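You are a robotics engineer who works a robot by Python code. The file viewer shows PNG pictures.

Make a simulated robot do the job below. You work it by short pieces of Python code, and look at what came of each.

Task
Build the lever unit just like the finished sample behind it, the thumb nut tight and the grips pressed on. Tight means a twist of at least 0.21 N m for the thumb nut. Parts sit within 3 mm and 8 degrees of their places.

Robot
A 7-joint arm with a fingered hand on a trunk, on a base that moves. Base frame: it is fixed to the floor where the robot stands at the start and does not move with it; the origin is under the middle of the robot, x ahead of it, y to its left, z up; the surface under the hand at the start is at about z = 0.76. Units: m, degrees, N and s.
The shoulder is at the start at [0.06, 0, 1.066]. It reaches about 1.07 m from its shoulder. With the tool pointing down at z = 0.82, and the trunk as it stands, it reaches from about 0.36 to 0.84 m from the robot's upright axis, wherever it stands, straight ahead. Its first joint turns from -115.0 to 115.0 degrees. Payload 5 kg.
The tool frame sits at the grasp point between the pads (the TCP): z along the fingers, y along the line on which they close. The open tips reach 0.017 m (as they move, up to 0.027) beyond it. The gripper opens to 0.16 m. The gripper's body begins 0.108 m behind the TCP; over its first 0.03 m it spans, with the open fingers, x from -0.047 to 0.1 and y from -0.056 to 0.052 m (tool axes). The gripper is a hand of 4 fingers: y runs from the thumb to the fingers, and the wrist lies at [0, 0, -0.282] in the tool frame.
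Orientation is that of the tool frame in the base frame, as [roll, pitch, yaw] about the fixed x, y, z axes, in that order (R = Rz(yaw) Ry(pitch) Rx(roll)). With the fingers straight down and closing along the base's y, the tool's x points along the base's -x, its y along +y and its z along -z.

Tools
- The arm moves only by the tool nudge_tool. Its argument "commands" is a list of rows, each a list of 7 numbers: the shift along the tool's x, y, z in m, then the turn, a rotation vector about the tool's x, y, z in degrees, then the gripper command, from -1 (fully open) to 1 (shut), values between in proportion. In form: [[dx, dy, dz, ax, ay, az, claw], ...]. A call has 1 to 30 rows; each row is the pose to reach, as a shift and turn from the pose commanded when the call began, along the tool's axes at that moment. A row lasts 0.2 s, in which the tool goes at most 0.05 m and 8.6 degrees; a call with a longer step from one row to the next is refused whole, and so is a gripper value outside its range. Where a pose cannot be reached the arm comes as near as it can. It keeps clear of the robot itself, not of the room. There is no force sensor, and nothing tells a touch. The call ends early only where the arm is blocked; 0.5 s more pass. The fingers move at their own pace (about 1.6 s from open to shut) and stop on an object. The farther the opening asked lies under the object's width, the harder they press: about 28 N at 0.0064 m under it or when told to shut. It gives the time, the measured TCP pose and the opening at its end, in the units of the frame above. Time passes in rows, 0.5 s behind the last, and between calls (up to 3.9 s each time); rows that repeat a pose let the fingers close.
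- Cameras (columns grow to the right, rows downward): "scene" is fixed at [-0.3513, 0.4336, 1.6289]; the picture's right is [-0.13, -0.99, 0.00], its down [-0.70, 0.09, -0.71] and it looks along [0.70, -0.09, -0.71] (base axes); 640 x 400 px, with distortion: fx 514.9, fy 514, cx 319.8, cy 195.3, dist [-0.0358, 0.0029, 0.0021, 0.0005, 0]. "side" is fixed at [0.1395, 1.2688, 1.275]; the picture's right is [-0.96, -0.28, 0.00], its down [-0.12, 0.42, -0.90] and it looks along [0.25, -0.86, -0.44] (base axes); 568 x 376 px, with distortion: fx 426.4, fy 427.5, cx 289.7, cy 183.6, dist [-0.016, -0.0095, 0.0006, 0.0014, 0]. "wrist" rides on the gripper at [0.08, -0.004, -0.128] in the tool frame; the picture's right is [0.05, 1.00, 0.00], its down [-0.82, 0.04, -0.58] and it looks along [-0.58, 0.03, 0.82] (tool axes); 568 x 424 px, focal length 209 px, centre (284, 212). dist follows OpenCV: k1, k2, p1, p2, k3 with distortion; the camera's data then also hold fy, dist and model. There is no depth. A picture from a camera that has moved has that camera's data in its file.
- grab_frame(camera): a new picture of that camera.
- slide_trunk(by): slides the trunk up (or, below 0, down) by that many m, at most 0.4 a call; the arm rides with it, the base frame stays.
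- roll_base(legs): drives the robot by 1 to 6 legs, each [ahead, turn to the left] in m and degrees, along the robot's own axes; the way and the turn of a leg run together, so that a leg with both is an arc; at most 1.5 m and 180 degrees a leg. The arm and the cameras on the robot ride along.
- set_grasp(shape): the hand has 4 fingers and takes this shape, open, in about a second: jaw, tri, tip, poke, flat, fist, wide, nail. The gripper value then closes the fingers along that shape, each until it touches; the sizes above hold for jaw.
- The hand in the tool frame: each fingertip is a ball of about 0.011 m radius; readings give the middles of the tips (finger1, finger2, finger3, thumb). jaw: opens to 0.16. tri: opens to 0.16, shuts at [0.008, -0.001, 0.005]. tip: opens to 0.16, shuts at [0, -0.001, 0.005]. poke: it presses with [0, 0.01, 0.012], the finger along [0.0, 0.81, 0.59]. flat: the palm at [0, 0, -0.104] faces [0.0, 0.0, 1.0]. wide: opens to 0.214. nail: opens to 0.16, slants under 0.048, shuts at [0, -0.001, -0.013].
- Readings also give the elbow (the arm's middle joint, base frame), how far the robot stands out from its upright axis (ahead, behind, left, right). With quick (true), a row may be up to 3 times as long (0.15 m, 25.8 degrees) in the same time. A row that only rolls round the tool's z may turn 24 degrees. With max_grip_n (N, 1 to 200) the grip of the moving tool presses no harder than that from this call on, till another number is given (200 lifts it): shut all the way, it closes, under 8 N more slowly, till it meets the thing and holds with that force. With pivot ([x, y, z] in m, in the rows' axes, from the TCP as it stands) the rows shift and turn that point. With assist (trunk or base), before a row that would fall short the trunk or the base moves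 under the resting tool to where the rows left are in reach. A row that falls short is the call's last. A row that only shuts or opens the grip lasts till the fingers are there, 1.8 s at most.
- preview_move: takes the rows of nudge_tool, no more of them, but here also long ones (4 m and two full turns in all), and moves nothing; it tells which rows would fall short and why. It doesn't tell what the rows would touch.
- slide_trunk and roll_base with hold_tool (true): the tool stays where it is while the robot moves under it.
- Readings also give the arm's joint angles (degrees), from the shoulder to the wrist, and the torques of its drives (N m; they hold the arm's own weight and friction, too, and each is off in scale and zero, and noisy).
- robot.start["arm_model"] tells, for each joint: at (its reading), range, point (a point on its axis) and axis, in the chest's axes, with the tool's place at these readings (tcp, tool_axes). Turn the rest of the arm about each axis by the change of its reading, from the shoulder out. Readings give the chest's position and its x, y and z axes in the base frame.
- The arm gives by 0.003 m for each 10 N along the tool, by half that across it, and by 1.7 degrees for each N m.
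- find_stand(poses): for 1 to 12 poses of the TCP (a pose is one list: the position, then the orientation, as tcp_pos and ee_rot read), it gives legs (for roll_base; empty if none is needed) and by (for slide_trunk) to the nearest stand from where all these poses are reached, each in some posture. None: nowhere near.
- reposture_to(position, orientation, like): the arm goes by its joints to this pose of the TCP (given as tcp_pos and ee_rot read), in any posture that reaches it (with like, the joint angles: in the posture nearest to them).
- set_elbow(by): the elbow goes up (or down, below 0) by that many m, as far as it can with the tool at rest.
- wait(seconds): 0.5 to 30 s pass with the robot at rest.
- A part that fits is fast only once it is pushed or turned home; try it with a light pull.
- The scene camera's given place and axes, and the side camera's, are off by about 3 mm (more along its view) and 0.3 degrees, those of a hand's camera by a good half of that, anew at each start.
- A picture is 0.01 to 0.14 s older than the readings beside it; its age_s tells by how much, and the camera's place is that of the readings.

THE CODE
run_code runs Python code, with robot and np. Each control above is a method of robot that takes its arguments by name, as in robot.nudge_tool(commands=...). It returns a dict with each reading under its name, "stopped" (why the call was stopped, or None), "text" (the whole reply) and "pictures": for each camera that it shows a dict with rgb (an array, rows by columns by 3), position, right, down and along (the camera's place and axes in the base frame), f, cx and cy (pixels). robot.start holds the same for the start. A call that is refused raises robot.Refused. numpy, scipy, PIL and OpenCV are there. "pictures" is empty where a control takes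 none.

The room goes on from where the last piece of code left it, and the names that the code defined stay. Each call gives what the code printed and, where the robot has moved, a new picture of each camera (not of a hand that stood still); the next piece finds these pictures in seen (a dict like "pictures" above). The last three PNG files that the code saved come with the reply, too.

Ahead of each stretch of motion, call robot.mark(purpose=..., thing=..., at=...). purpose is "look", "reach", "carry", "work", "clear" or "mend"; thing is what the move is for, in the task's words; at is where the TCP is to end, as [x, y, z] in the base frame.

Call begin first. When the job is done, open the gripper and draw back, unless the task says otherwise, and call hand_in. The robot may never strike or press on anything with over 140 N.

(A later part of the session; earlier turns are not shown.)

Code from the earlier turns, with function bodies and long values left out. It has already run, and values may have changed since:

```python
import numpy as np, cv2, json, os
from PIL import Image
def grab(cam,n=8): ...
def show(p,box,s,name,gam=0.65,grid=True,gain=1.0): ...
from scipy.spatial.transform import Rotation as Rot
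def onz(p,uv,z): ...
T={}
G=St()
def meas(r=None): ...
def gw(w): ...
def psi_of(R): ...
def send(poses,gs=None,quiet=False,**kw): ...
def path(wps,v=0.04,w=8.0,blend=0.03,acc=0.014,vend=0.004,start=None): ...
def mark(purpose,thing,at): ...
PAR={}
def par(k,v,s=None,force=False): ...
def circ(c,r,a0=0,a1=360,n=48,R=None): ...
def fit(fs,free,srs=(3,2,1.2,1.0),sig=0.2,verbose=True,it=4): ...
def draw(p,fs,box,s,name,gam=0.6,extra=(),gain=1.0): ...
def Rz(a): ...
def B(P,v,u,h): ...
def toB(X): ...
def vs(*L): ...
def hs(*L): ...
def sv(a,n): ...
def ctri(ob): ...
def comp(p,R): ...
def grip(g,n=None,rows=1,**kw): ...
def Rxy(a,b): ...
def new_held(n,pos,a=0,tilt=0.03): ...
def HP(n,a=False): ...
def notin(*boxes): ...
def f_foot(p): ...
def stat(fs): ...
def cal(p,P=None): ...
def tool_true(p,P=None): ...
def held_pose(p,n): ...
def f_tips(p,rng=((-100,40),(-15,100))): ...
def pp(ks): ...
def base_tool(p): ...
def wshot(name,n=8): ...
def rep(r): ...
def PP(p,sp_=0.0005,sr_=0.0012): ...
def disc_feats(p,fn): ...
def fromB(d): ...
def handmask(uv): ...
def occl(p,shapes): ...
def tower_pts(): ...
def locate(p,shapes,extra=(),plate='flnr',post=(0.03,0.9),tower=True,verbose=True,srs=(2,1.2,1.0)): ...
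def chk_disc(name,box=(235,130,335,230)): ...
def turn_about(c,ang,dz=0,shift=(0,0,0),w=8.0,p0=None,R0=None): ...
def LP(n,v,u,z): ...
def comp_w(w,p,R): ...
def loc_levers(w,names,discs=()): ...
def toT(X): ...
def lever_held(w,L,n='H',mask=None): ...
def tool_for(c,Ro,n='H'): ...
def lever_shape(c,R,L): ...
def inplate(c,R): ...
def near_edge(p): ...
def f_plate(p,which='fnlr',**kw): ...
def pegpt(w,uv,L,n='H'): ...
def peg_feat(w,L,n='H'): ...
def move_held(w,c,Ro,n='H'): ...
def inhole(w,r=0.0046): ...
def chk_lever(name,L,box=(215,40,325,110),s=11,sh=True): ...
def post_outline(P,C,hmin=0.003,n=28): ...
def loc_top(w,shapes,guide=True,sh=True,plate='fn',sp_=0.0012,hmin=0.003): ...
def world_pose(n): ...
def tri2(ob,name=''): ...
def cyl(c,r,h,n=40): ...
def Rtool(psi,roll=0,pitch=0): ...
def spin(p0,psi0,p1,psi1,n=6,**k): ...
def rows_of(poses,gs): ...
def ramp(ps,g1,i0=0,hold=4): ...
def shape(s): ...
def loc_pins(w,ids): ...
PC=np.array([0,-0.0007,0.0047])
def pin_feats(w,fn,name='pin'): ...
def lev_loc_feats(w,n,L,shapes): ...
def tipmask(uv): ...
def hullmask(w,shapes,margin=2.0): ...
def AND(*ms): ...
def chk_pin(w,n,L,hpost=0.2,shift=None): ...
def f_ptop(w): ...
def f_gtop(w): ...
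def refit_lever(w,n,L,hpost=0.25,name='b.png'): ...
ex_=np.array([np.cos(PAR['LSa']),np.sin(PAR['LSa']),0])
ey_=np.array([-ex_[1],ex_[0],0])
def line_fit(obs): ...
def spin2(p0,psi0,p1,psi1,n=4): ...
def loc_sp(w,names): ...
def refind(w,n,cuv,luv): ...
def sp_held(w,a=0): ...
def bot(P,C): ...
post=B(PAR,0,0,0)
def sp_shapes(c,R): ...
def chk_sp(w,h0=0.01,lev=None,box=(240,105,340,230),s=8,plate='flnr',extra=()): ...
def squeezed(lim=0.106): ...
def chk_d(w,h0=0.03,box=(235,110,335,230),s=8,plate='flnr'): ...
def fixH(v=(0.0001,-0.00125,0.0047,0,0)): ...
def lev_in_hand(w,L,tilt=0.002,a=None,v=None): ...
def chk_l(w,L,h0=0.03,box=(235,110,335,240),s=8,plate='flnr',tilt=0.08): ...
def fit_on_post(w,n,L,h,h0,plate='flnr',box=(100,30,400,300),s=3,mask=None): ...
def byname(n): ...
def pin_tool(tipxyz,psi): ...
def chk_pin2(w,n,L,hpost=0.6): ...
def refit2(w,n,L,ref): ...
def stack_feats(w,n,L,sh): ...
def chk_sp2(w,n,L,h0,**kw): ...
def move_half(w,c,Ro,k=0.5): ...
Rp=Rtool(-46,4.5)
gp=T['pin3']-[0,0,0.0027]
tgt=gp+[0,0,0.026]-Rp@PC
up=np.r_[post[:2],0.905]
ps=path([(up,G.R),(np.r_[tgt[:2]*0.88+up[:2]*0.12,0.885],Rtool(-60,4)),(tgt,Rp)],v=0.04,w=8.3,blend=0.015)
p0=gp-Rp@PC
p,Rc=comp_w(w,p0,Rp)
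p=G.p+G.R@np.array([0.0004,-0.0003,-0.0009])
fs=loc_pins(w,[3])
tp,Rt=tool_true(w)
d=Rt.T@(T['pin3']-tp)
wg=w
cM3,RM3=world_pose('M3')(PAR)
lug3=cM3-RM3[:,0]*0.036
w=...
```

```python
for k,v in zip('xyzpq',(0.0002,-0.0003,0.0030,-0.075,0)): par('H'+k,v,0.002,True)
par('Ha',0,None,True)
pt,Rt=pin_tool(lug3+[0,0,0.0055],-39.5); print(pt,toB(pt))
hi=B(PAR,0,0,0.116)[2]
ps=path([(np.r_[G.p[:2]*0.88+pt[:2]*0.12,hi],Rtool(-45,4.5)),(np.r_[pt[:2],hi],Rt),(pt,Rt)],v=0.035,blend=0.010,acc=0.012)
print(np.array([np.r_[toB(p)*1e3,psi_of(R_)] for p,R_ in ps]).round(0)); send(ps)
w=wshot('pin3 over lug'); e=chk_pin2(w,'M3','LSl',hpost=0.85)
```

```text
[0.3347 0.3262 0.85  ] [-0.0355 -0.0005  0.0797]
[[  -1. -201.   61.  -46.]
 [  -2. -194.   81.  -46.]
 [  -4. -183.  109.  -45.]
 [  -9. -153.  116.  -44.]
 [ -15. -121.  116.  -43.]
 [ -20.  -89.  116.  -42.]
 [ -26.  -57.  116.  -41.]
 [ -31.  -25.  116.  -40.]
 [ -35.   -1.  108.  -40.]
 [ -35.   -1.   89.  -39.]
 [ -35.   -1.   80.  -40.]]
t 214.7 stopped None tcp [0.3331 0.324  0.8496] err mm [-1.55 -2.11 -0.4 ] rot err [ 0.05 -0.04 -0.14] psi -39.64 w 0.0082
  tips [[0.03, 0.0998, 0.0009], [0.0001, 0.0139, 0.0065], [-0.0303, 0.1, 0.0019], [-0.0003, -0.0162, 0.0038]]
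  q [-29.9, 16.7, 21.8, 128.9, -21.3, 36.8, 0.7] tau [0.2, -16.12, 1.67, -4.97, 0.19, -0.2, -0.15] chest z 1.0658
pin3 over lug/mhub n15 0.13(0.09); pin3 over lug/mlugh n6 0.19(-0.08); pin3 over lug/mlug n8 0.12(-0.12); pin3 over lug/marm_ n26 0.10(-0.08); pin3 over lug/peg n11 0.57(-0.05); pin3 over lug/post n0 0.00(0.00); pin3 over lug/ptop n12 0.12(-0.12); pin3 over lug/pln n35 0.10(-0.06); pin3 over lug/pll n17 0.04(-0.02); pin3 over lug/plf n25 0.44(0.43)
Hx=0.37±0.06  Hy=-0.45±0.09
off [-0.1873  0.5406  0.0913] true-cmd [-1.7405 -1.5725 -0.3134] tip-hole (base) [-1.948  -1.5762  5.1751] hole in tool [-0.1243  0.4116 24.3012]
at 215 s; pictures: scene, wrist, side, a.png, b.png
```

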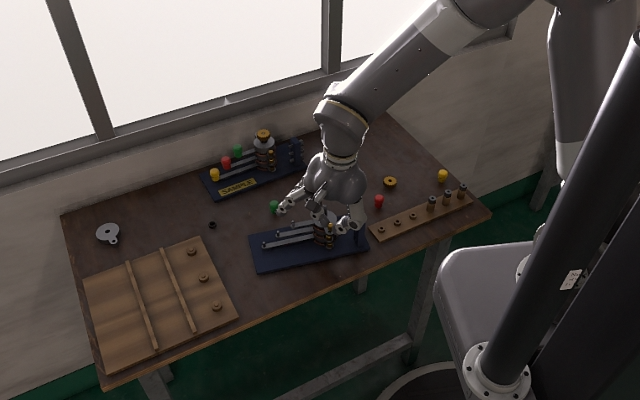

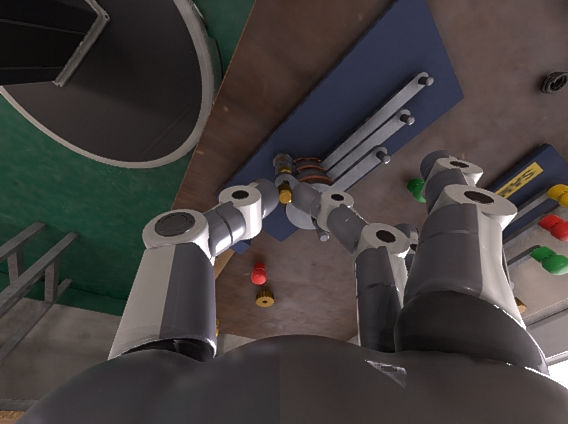

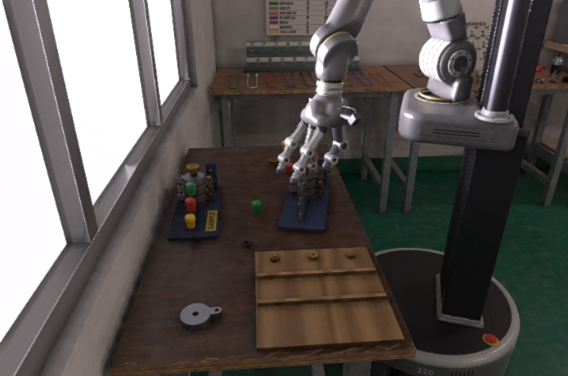

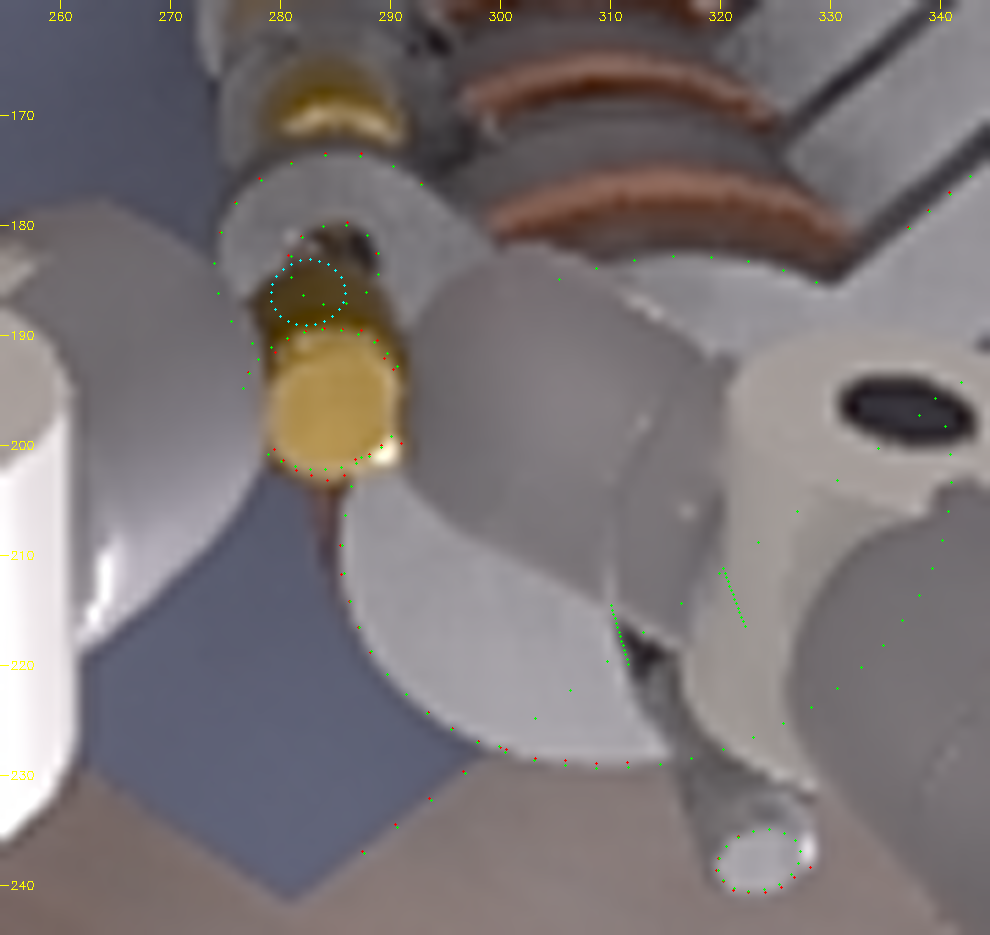

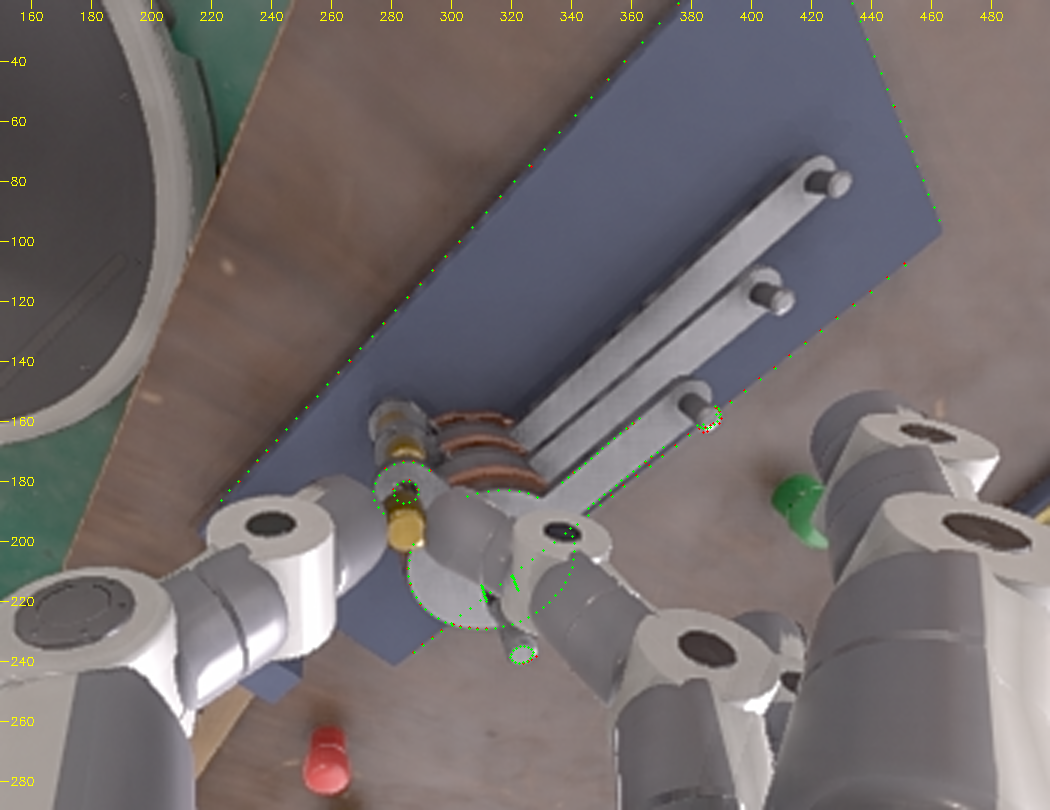

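```python
send([(G.p+np.r_[-e[:2]*0.6,-0.0026],G.R)])
w=wshot('pin3 tip'); e=chk_pin2(w,'M3','LSl',hpost=0.85)
```

```text
t 215.3 stopped None tcp [0.3346 0.3259 0.8471] err mm [-1.19 -1.21 -0.33] rot err [ 0.08 -0.05 -0.08] psi -39.59 w 0.0082
  tips [[0.03, 0.0998, 0.0009], [0.0001, 0.0139, 0.0065], [-0.0303, 0.1, 0.0019], [-0.0003, -0.0162, 0.0038]]
  q [-30.0, 17.2, 21.7, 128.7, -21.5, 36.4, 1.0] tau [-0.66, -15.71, 0.92, -5.26, -0.03, -0.17, -0.08] chest z 1.0658
pin3 tip/mhub n14 0.11(0.04); pin3 tip/mlugh n4 0.75(0.75); pin3 tip/mlug n7 0.12(-0.12); pin3 tip/marm_ n25 0.07(-0.04); pin3 tip/peg n12 0.56(-0.14); pin3 tip/post n0 0.00(0.00); pin3 tip/ptop n15 0.23(-0.15); pin3 tip/pln n32 0.12(-0.10); pin3 tip/pll n17 0.17(-0.17); pin3 tip/plf n25 0.48(0.47)
Hx=0.37±0.06  Hy=-0.43±0.09
off [-0.5222 -0.2412  0.4988] true-cmd [-1.7083 -1.4516  0.1666] tip-hole (base) [-0.7274 -0.4759  3.0568] hole in tool [ 0.108  -1.0319 22.0664]
at 215 s; pictures: scene, wrist, side, a.png, b.png
```

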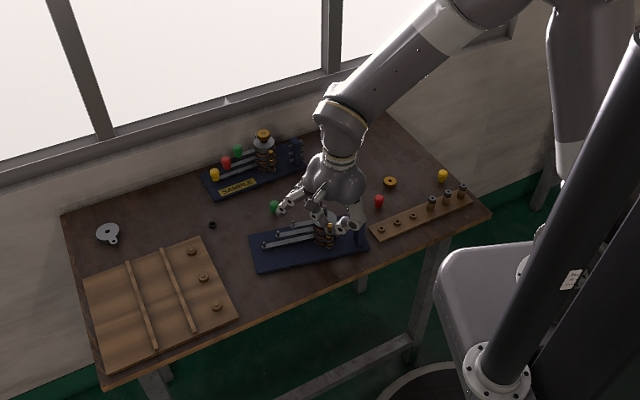

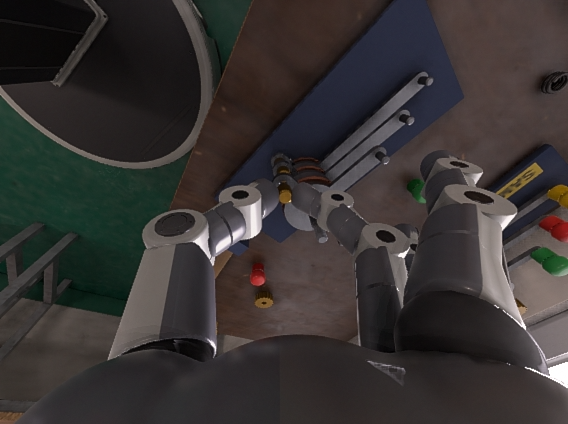

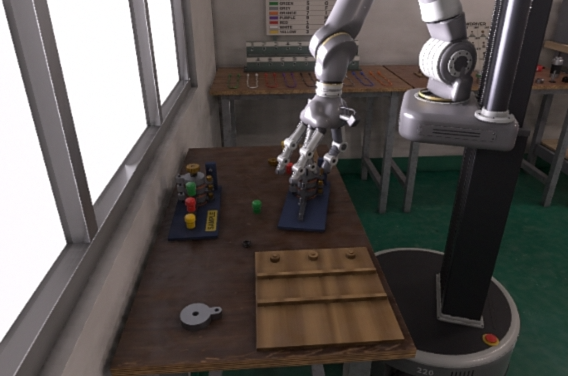

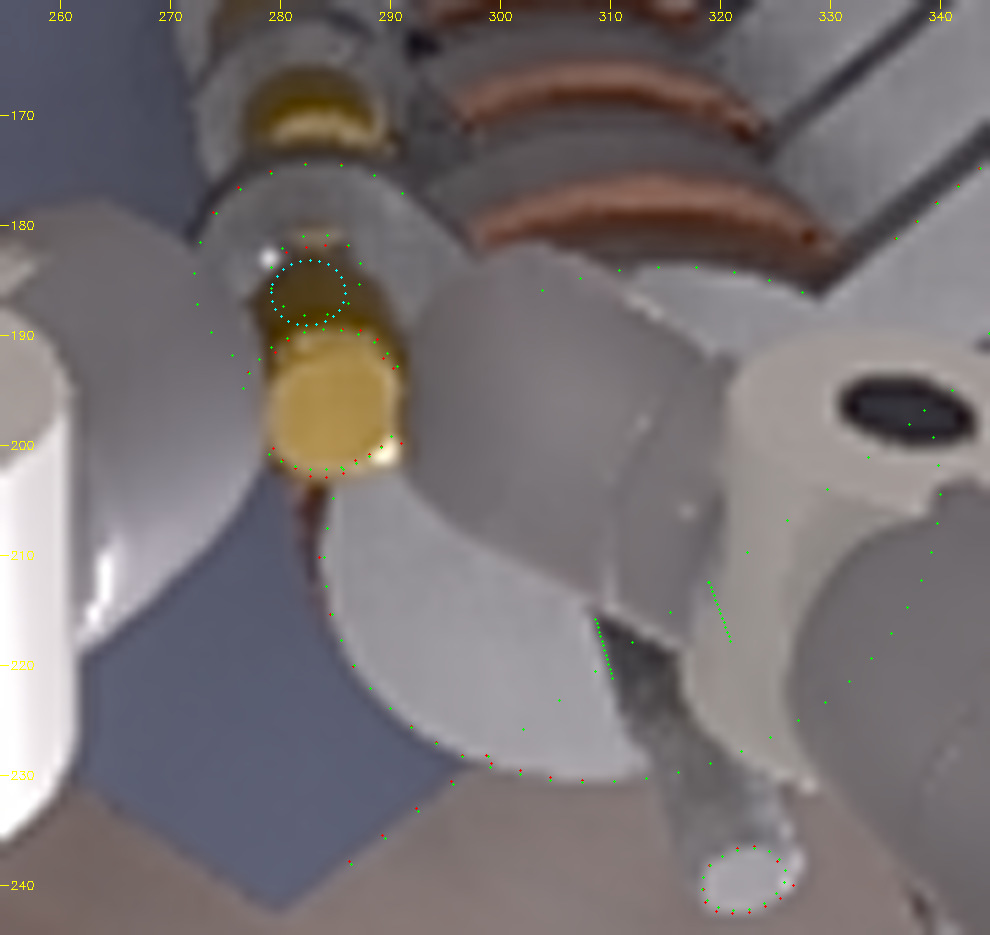

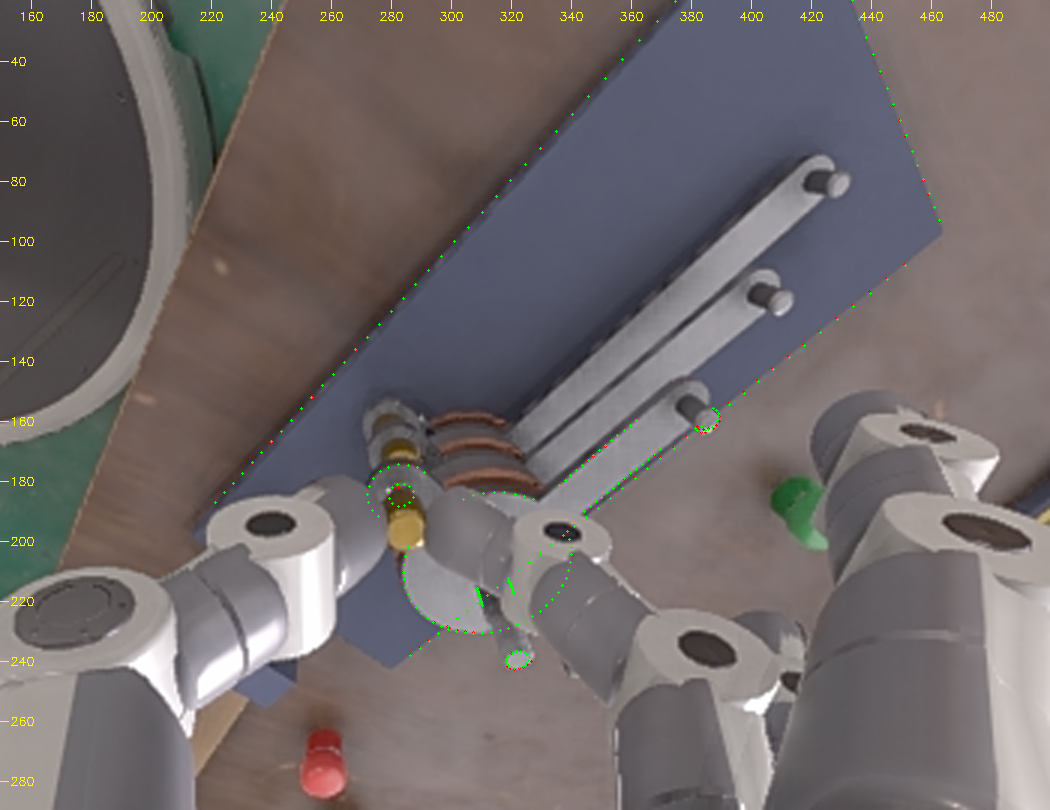

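```python
d=-e[:2]*0.3
send([(G.p+np.r_[d,-0.0022],G.R),(G.p+np.r_[d,-0.0042],G.R)])
w=wshot('pin3 in'); e=chk_pin2(w,'M3','LSl',hpost=0.85); fs=refit2(w,'M3t','LSl','M3')
```

```text
t 216.1 stopped None tcp [0.3358 0.3273 0.8429] err mm [-0.23  0.1  -0.26] rot err [ 0.02  0.01 -0.19] psi -39.69 w 0.0082
  tips [[0.03, 0.0998, 0.0009], [0.0001, 0.0139, 0.0065], [-0.0303, 0.1, 0.0019], [-0.0003, -0.0162, 0.0038]]
  q [-30.4, 18.0, 21.4, 128.5, -21.9, 35.9, 1.6] tau [-0.15, -16.59, 1.46, -5.02, 0.01, -0.25, -0.1] chest z 1.0658
pin3 in/mhub n15 0.64(-0.03); pin3 in/mlugh n0 0.00(0.00); pin3 in/mlug n1 0.61(0.61); pin3 in/marm_ n23 0.22(-0.10); pin3 in/peg n12 0.38(0.35); pin3 in/post n3 1.29(-1.29); pin3 in/ptop n14 0.77(-0.24); pin3 in/pln n25 0.36(-0.36); pin3 in/pll n17 0.11(-0.10); pin3 in/plf n11 1.27(1.27)
Hx=0.22±0.06  Hy=-0.45±0.10
off [-1.9771 -0.2148  0.4615] true-cmd [-2.2109 -0.1144  0.2026] tip-hole (base) [-0.9455  0.8666 -1.1089] hole in tool [-1.0563 -1.6349 17.8444]
pin3 in/mhub n15 0.08(0.02); pin3 in/mlug n6 0.18(-0.04); pin3 in/marm_ n24 0.05(-0.02); pin3 in/peg n12 0.47(0.47); pin3 in/post n3 0.05(-0.01); pin3 in/ptop n16 0.18(-0.09); pin3 in/pll n17 0.11(0.03); pin3 in/plf n26 0.16(0.12)
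pin3 in v,u,h [ 1.04 -0.04 54.56] tilt [-0.81  0.25] yaw -1.42 lug [-34.9459   0.8475  54.0429] hole in tool [ 0.6706 -1.9261 18.4915] tcp [-34.1169   0.6877  72.6274]
at 216 s; pictures: scene, wrist, side, a.png, b.png
```

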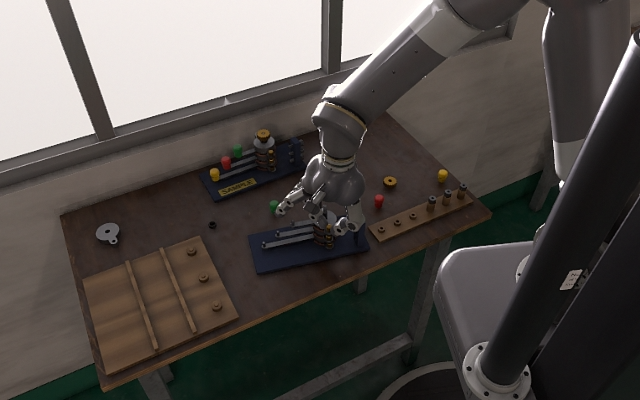

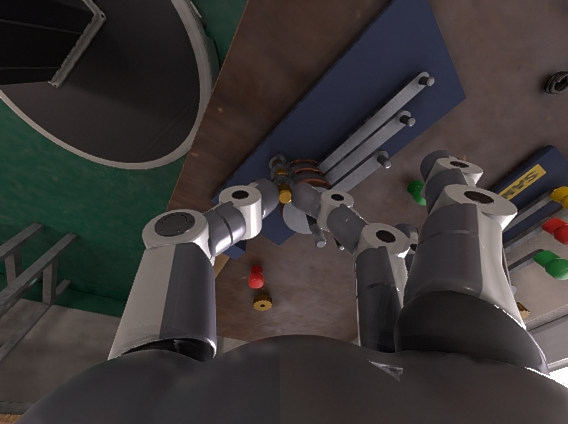

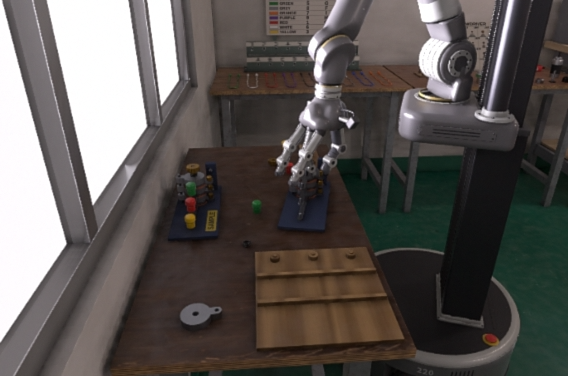

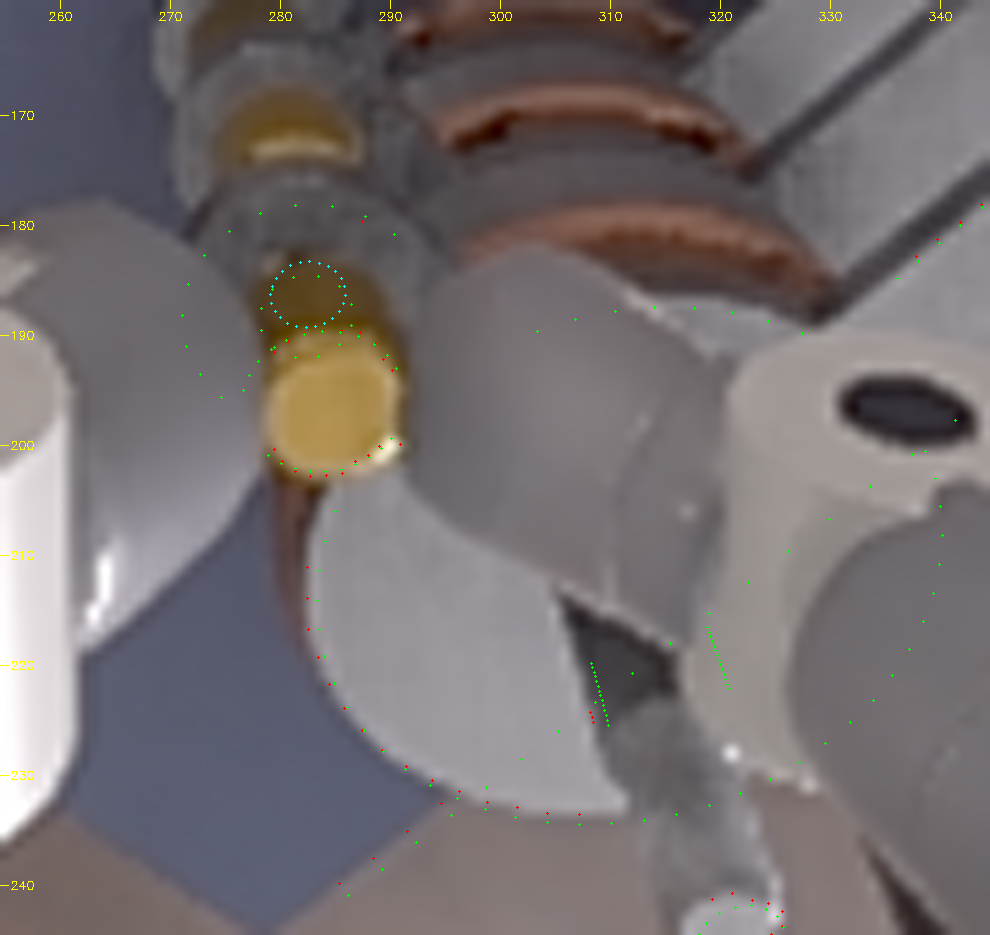

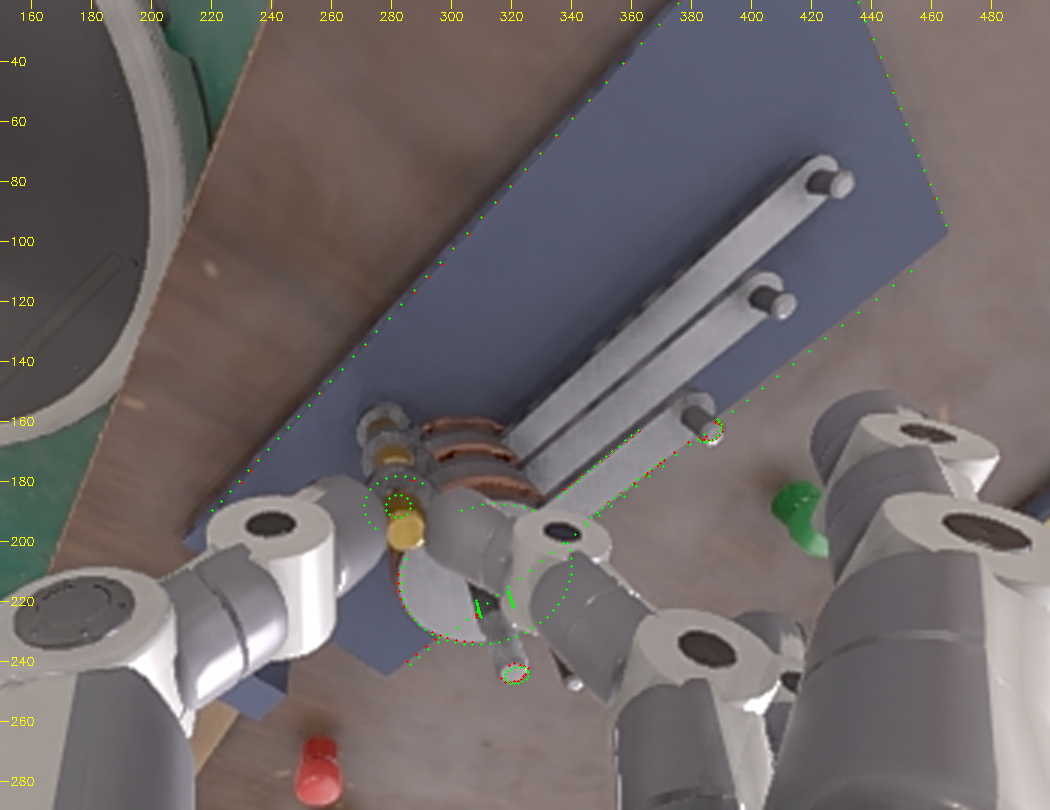

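```python
mark('clear','brass pin',G.p+[0,0,0.05])
p=G.p+Rz(PAR['Ba'])@np.array([-0.0005,-0.0011,0.0])
send([(p,G.R)]*6,[1,1,gw(0.009),gw(0.0125),gw(0.016),gw(0.020)])
w=wshot('pin3 released'); fs=refit2(w,'M3t','LSl','M3'); draw(w,fs,(255,160,345,255),10,'a.png',extra=[circ(world_pose('M3t')(PAR)[0]-world_pose('M3t')(PAR)[1][:,0]*0.036+[0,0,0.0105],0.0055,n=24)[0]])
```

```text
t 218.2 stopped None tcp [0.3356 0.326  0.8441] err mm [-0.07 -0.06  0.87] rot err [ 0.12 -0.1  -0.11] psi -39.61 w 0.0191
  tips [[0.0293, 0.125, -0.0137], [0.0001, 0.0206, 0.0057], [-0.0298, 0.1217, -0.0123], [-0.0008, -0.0228, 0.0042]]
  q [-30.2, 17.8, 21.4, 128.7, -21.8, 35.8, 1.4] tau [0.28, -16.36, 1.42, -5.32, 0.09, -0.03, -0.13] chest z 1.0658
pin3 released/mhub n16 0.08(0.01); pin3 released/mlug n7 0.19(0.02); pin3 released/marm_ n25 0.05(0.03); pin3 released/peg n12 0.42(-0.31); pin3 released/post n1 0.12(-0.12); pin3 released/ptop n15 0.28(-0.20); pin3 released/pll n17 0.06(0.00); pin3 released/plf n27 0.10(0.05)
pin3 released v,u,h [ 0.66  0.01 54.91] tilt [-0.    0.13] yaw -0.99 lug [-35.3391   0.6349  54.91  ] hole in tool [ 1.6644 -1.1874 18.0346] tcp [-34.4056  -0.7498  72.9831]
at 218 s; pictures: scene, wrist, side, a.png
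```

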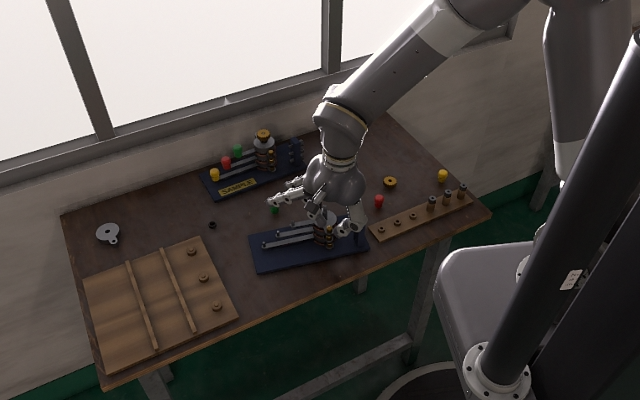

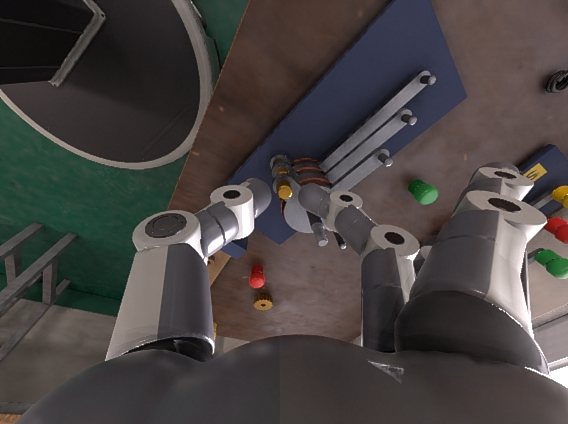

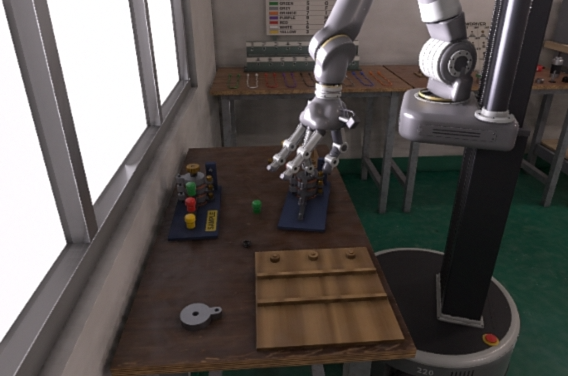

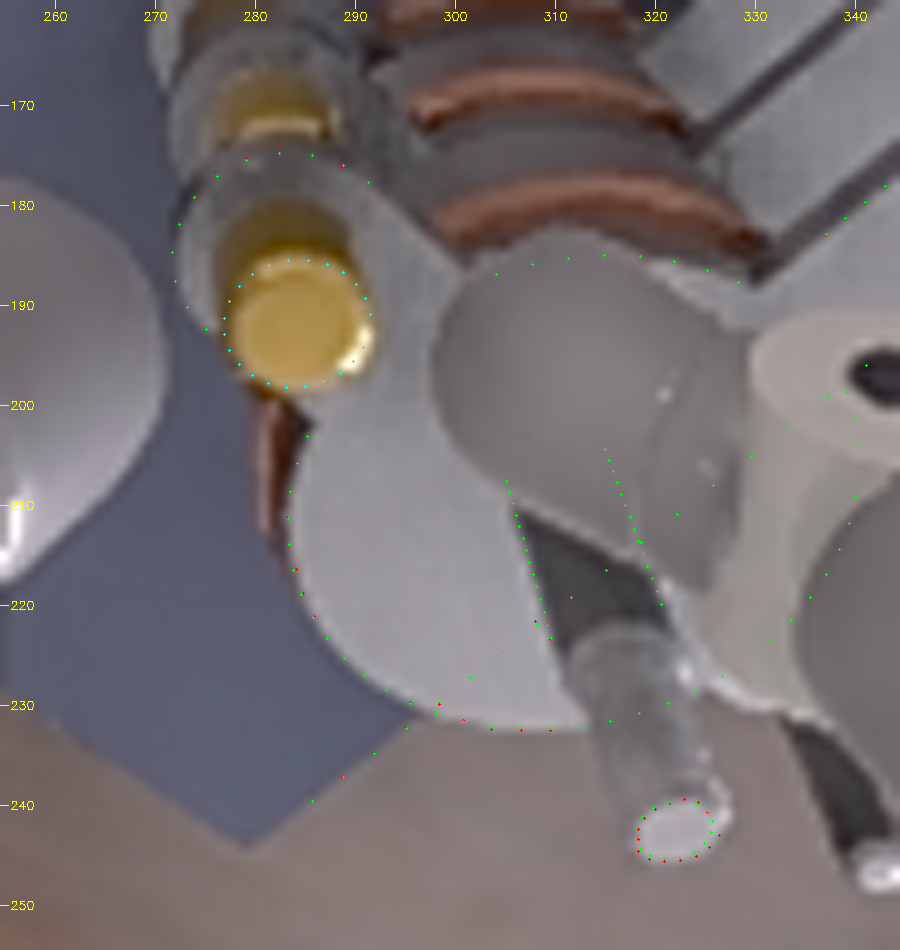

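```python
for k in 'xyzpqa': PAR['M3'+k]=PAR['M3t'+k]
s_=grab('scene',8); d_=grab('side',8)
show(s_,(100,220,520,400),3,'a.png',gain=1.8); show(d_,(330,150,568,376),4,'b.png',gain=1.6)
show(byname('above LM'),(150,150,400,340),4,'c.png',gain=1.2)
print(G.r['stands out'],G.r['robot x, y, heading'],G.r['chest position'])
```

```text
[0.453, 0.302, 0.458, 0.345] [0.0006, 0.0025, -0.2] [0.0001, 0.0001, 1.0658]
at 218 s; pictures: a.png, b.png, c.png
```

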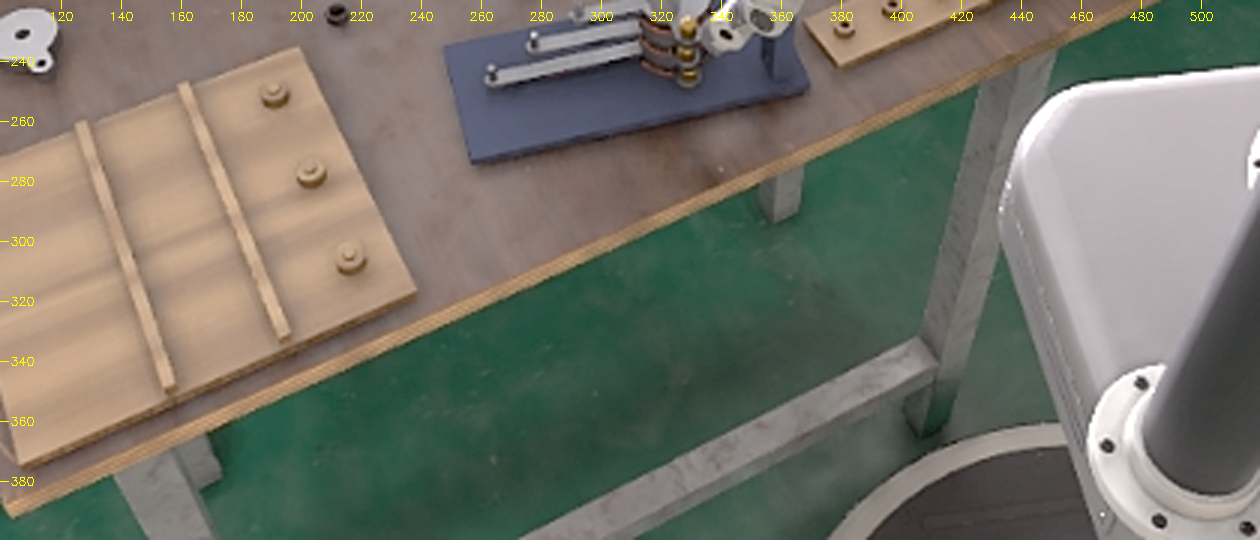

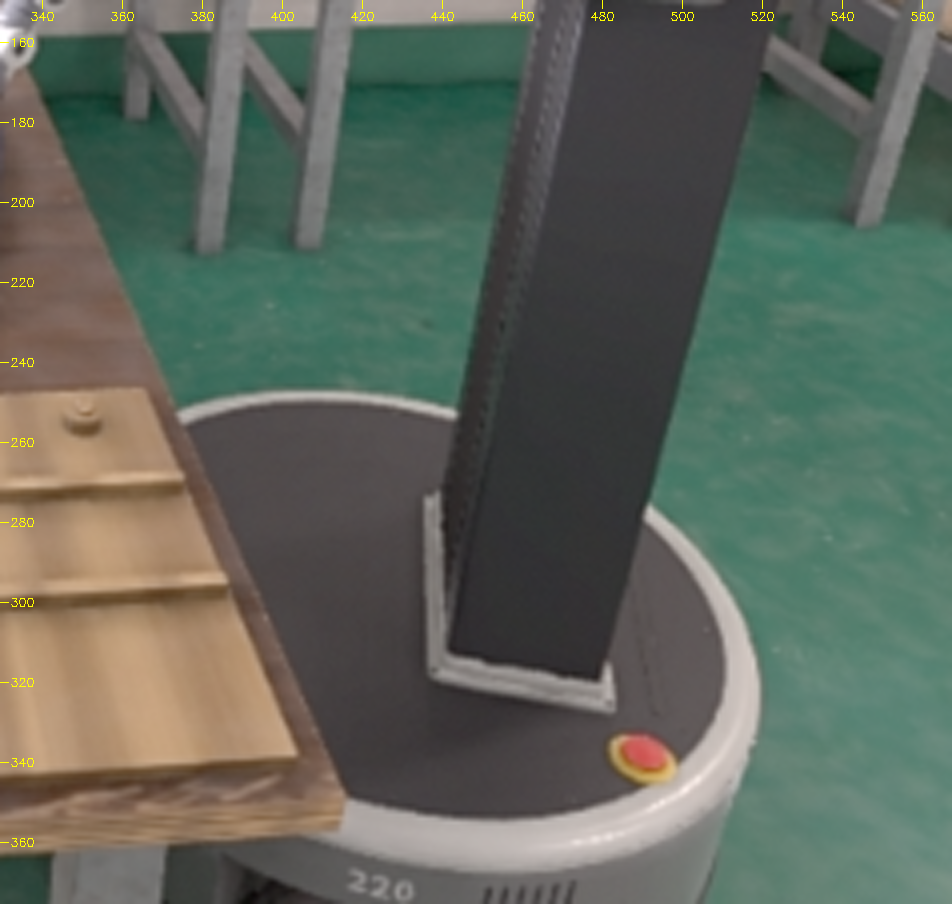

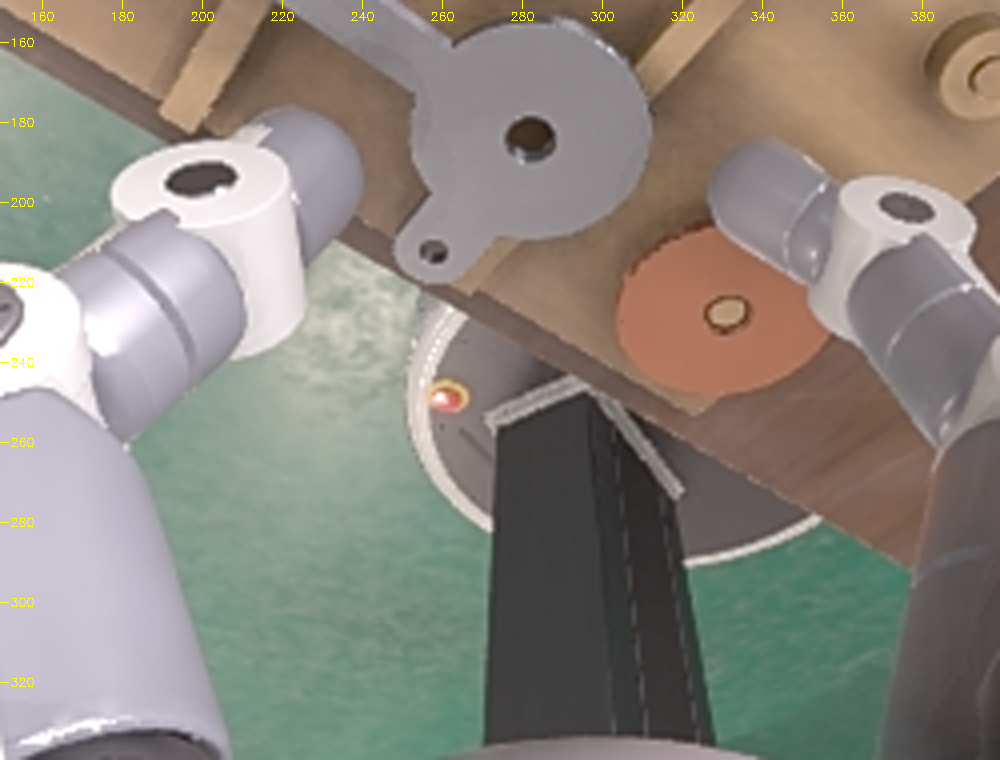

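```python
qs=cal(s_); qd=cal(d_); print(ex_,ey_)
def tf(X): return np.round([X@ex_,X@ey_,X[2]],3) if len(ex_)==3 else np.round([X[:2]@ex_,X[:2]@ey_,X[2]],3)
print('leg foot',tf(onz(qs,(409,365),0)),'far leg',tf(onz(qs,(358,293),0)))
print('table edge',tf(onz(qs,(300,299),0.76)),tf(onz(qs,(101,386),0.76)),tf(onz(qs,(489,212),0.76)))
for z in(0.15,0.2,0.25,0.3): print(z,'stretcher',tf(onz(qs,(412,342),z)),tf(onz(qs,(300,397),z)),'base rim',[np.round(np.hypot(*onz(qd,uv,z)[:2]),3) for uv in((415,247),(519,320),(450,367))],[np.round(np.hypot(*onz(qs,uv,z)[:2]),3) for uv in((377,399),(410,370),(450,360))])
cA=np.array([PAR['spAx'],PAR['spAy'],PAR['sp_z']]); print(cA,np.degrees(PAR['spAa']))
def P6(p,R): return [float(x) for x in p]+[float(x) for x in Rot.from_matrix(R).as_euler('xyz',degrees=True)]
r=robot.find_stand(poses=[P6(cA+[0,0,0.004],Rtool(-120)),P6(cA+[0,0,0.11],Rtool(-120)),P6(B(PAR,0,0,0.12),Rtool(38)),P6(B(PAR,0,0,0.07),Rtool(38))]); print(r['text'])
```

```text
[0.9344 0.3562 0.    ] [-0.3562  0.9344  0.    ]
leg foot [ 0.399 -0.119  0.   ] far leg [ 0.725 -0.116  0.   ]
table edge [0.35  0.294 0.76 ] [0.353 0.68  0.76 ] [ 0.355 -0.194  0.76 ]
0.15 stretcher [ 0.406 -0.112  0.15 ] [0.415 0.278 0.15 ] base rim [np.float64(0.452), np.float64(0.345), np.float64(0.223)] [np.float64(0.315), np.float64(0.336), np.float64(0.35)]
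0.2 stretcher [ 0.387 -0.09   0.2  ] [0.395 0.287 0.2  ] base rim [np.float64(0.377), np.float64(0.315), np.float64(0.264)] [np.float64(0.305), np.float64(0.317), np.float64(0.324)]
0.25 stretcher [ 0.367 -0.068  0.25 ] [0.375 0.295 0.25 ] base rim [np.float64(0.302), np.float64(0.296), np.float64(0.307)] [np.float64(0.295), np.float64(0.299), np.float64(0.299)]
0.3 stretcher [ 0.348 -0.047  0.3  ] [0.356 0.304 0.3  ] base rim [np.float64(0.228), np.float64(0.29), np.float64(0.352)] [np.float64(0.287), np.float64(0.281), np.float64(0.275)]
[0.4384 0.8005 0.7744] -149.29292145036302
legs: [[0.0, -78.7], [-0.3824, 0.0], [0.0, 78.7]]
by: 0.0
at 218 s; pictures: scene, wrist, side
```

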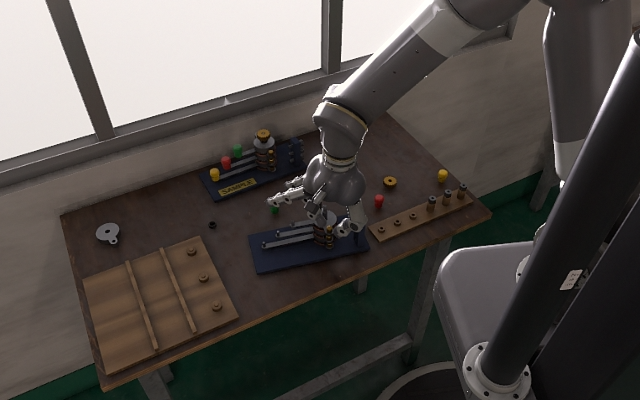

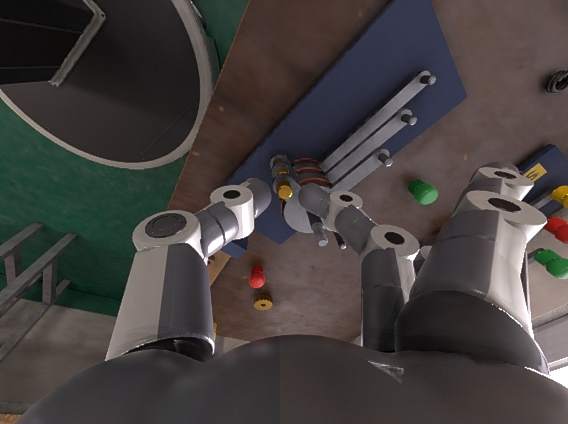

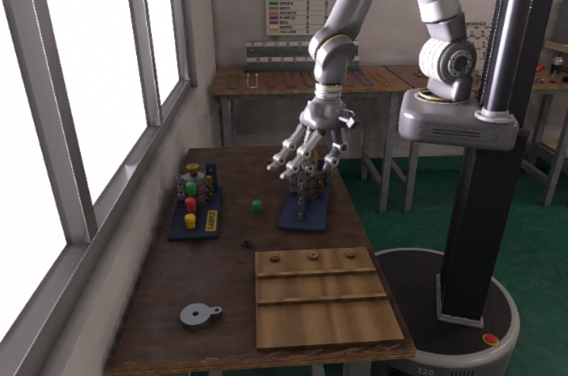

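```python
up=np.r_[G.p[:2],0.90]; hold=np.array([0.37,0.58,0.895])
mark('reach','spacer',cA+[0,0,0.004])
ps=path([(up,G.R),(hold,Rtool(-100,0.5))],v=0.04,w=8.3,blend=0.012)
print(np.array([np.r_[toB(p)*1e3,psi_of(R_)] for p,R_ in ps]).round(0)[:5])
send(ps,ramp(ps,gw(0.065),i0=3,hold=2))
r=robot.roll_base(legs=[[0,107.5],[0.2,0],[0,-67.5]],hold_tool=True); print(r['text'])
```

```text
[[-34.  -1.  86. -39.]
 [-34.  -1. 112. -40.]
 [-28.  20. 129. -45.]
 [-19.  53. 129. -53.]
 [ -9.  86. 128. -61.]]
t 221.0 stopped None tcp [0.3695 0.5802 0.8961] err mm [-0.47  0.25  1.09] rot err [-0.07 -0.12 -0.05] psi -100.05 w 0.0642
  tips [[0.0293, 0.125, -0.0137], [-0.0003, 0.043, 0.0064], [-0.0301, 0.1257, -0.0153], [-0.0009, -0.0461, 0.0038]]
  q [-54.8, 42.7, 11.7, 75.4, -30.2, 73.8, 57.3] tau [-0.18, -28.37, 1.48, -7.84, -0.1, 0.06, -0.14] chest z 1.0641
t: 250.5
tcp_pos: [0.3607, 0.588, 0.8959]
ee_rot: [179.5, -0.1, 81.1]
width: 0.0646
shape: tip
fingertips: [[0.0293, 0.125, -0.0137], [-0.0003, 0.043, 0.0064], [-0.0301, 0.1257, -0.0153], [-0.0009, -0.0461, 0.0038]]
joint angles: [0.2, 24.4, 1.5, 105.8, -16.7, 57.7, 37.9]
joint torques: [0.19, -21.98, 0.18, -6.56, 0.12, -0.08, -0.11]
elbow: [0.1264, 0.3601, 1.4009]
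trunk travel left (down, up): [-0.675, 0.315]
robot x, y, heading: [-0.0639, 0.1895, 42.7]
stands out: [0.702, 0.302, 0.345, 0.345]
chest position: [-0.0646, 0.1883, 1.0654]
chest axes: [[0.7374, 0.6754, 0.0001], [-0.6754, 0.7374, 0.0], [-0.0001, 0.0, 1.0]]
at 250 s; pictures: scene, wrist, side
```

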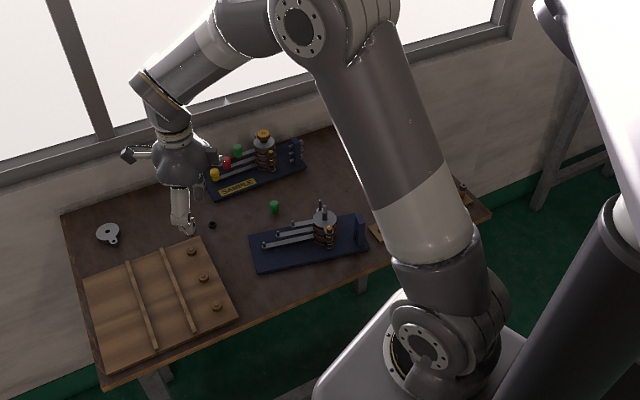

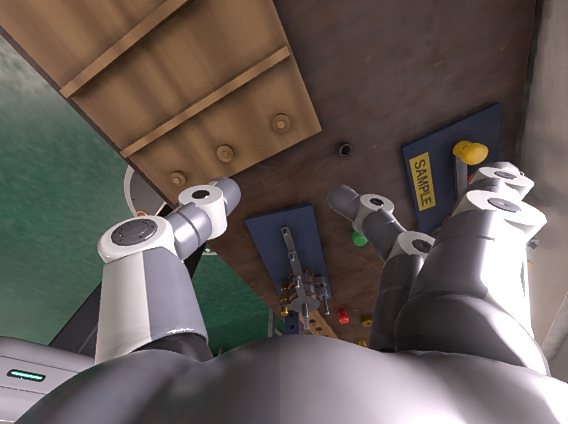

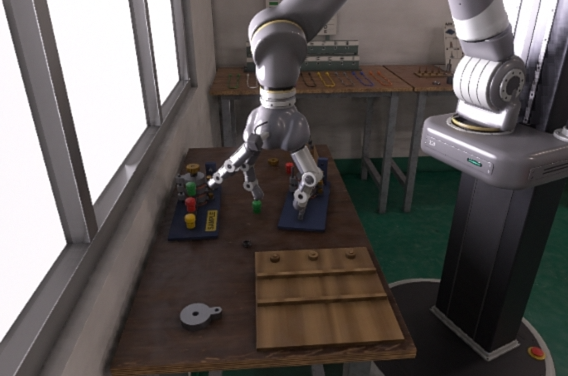

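```python
import re,json
from scipy.optimize import least_squares
def resync(r=None,n=14,seed=0):
    if r is not None: G.r=r
    tips=np.array(G.r['fingertips']); p0,R0=meas(); rng=np.random.default_rng(seed); D=[]
    for i in range(n):
        row=list(rng.uniform(-0.12,0.12,2))+[rng.uniform(-0.1,0.05)]+list(rng.uniform(-10,10,2))+[rng.uniform(-60,60)]+[G.g]
        t=robot.preview_move(commands=[[float(x) for x in row]])['text']
        m=re.search(r'\(base frame\): (\[\[.*?\]\])',t)
        if m and 'every row' in t: D.append((np.array(row),np.array(json.loads(m.group(1)))))
    def res(x):
        R=Rot.from_rotvec(x[3:6]).as_matrix()@R0; p=p0+x[:3]
        return np.concatenate([(p+R@row[:3]+(R@Rot.from_rotvec(row[3:6],degrees=True).as_matrix()@tips.T).T-X).ravel() for row,X in D])*1e3
    s=least_squares(res,np.zeros(6),x_scale=1e-3); print(len(D),'cmd-meas',s.x[:3]*1e3,np.degrees(s.x[3:]),'rms',s.fun.std())
    return p0+s.x[:3],Rot.from_rotvec(s.x[3:6]).as_matrix()@R0
pc_,Rc_=resync(r,20); print(pc_,psi_of(Rc_),Rc_[:,2])
G.p,G.R=pc_,Rc_
w=wshot('after base'); ks=PP(w,0.006,0.008)
g=f_plate(w,'flnr')
for f in g: f.mask=lambda uv:(uv[:,0]>246)&(uv[:,0]<332)&(uv[:,1]<285)
fit(g,ks,srs=(5,3,2,1),verbose=2); draw(w,g,(220,180,380,340),6,'a.png',extra=[circ(B(PAR,0,0,0.095),0.0033)[0],circ(B(PAR,0.035,0,0.077),0.0025)[0]])
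```

```text
20 cmd-meas [-0.0216  1.1059  0.04  ] [-0.0108 -0.0174  0.0099] rms 0.6651107528867581
[0.3607 0.5891 0.8959] -98.89093158002254 [ 0.0092  0.0002 -1.    ]
after base_dx=-0.47±0.65  after base_dy=8.00±0.41  after base_dz=-0.05±0.85  after base_rx=-5.51±4.18  after base_ry=-2.20±4.19  after base_rz=-2.63±1.13
after base/plf n32 0.10(0.02); after base/pll n20 0.07(-0.00); after base/pln n27 0.06(0.03); after base/plr n0 0.00(0.00)
at 250 s; pictures: scene, wrist, side, a.png
```

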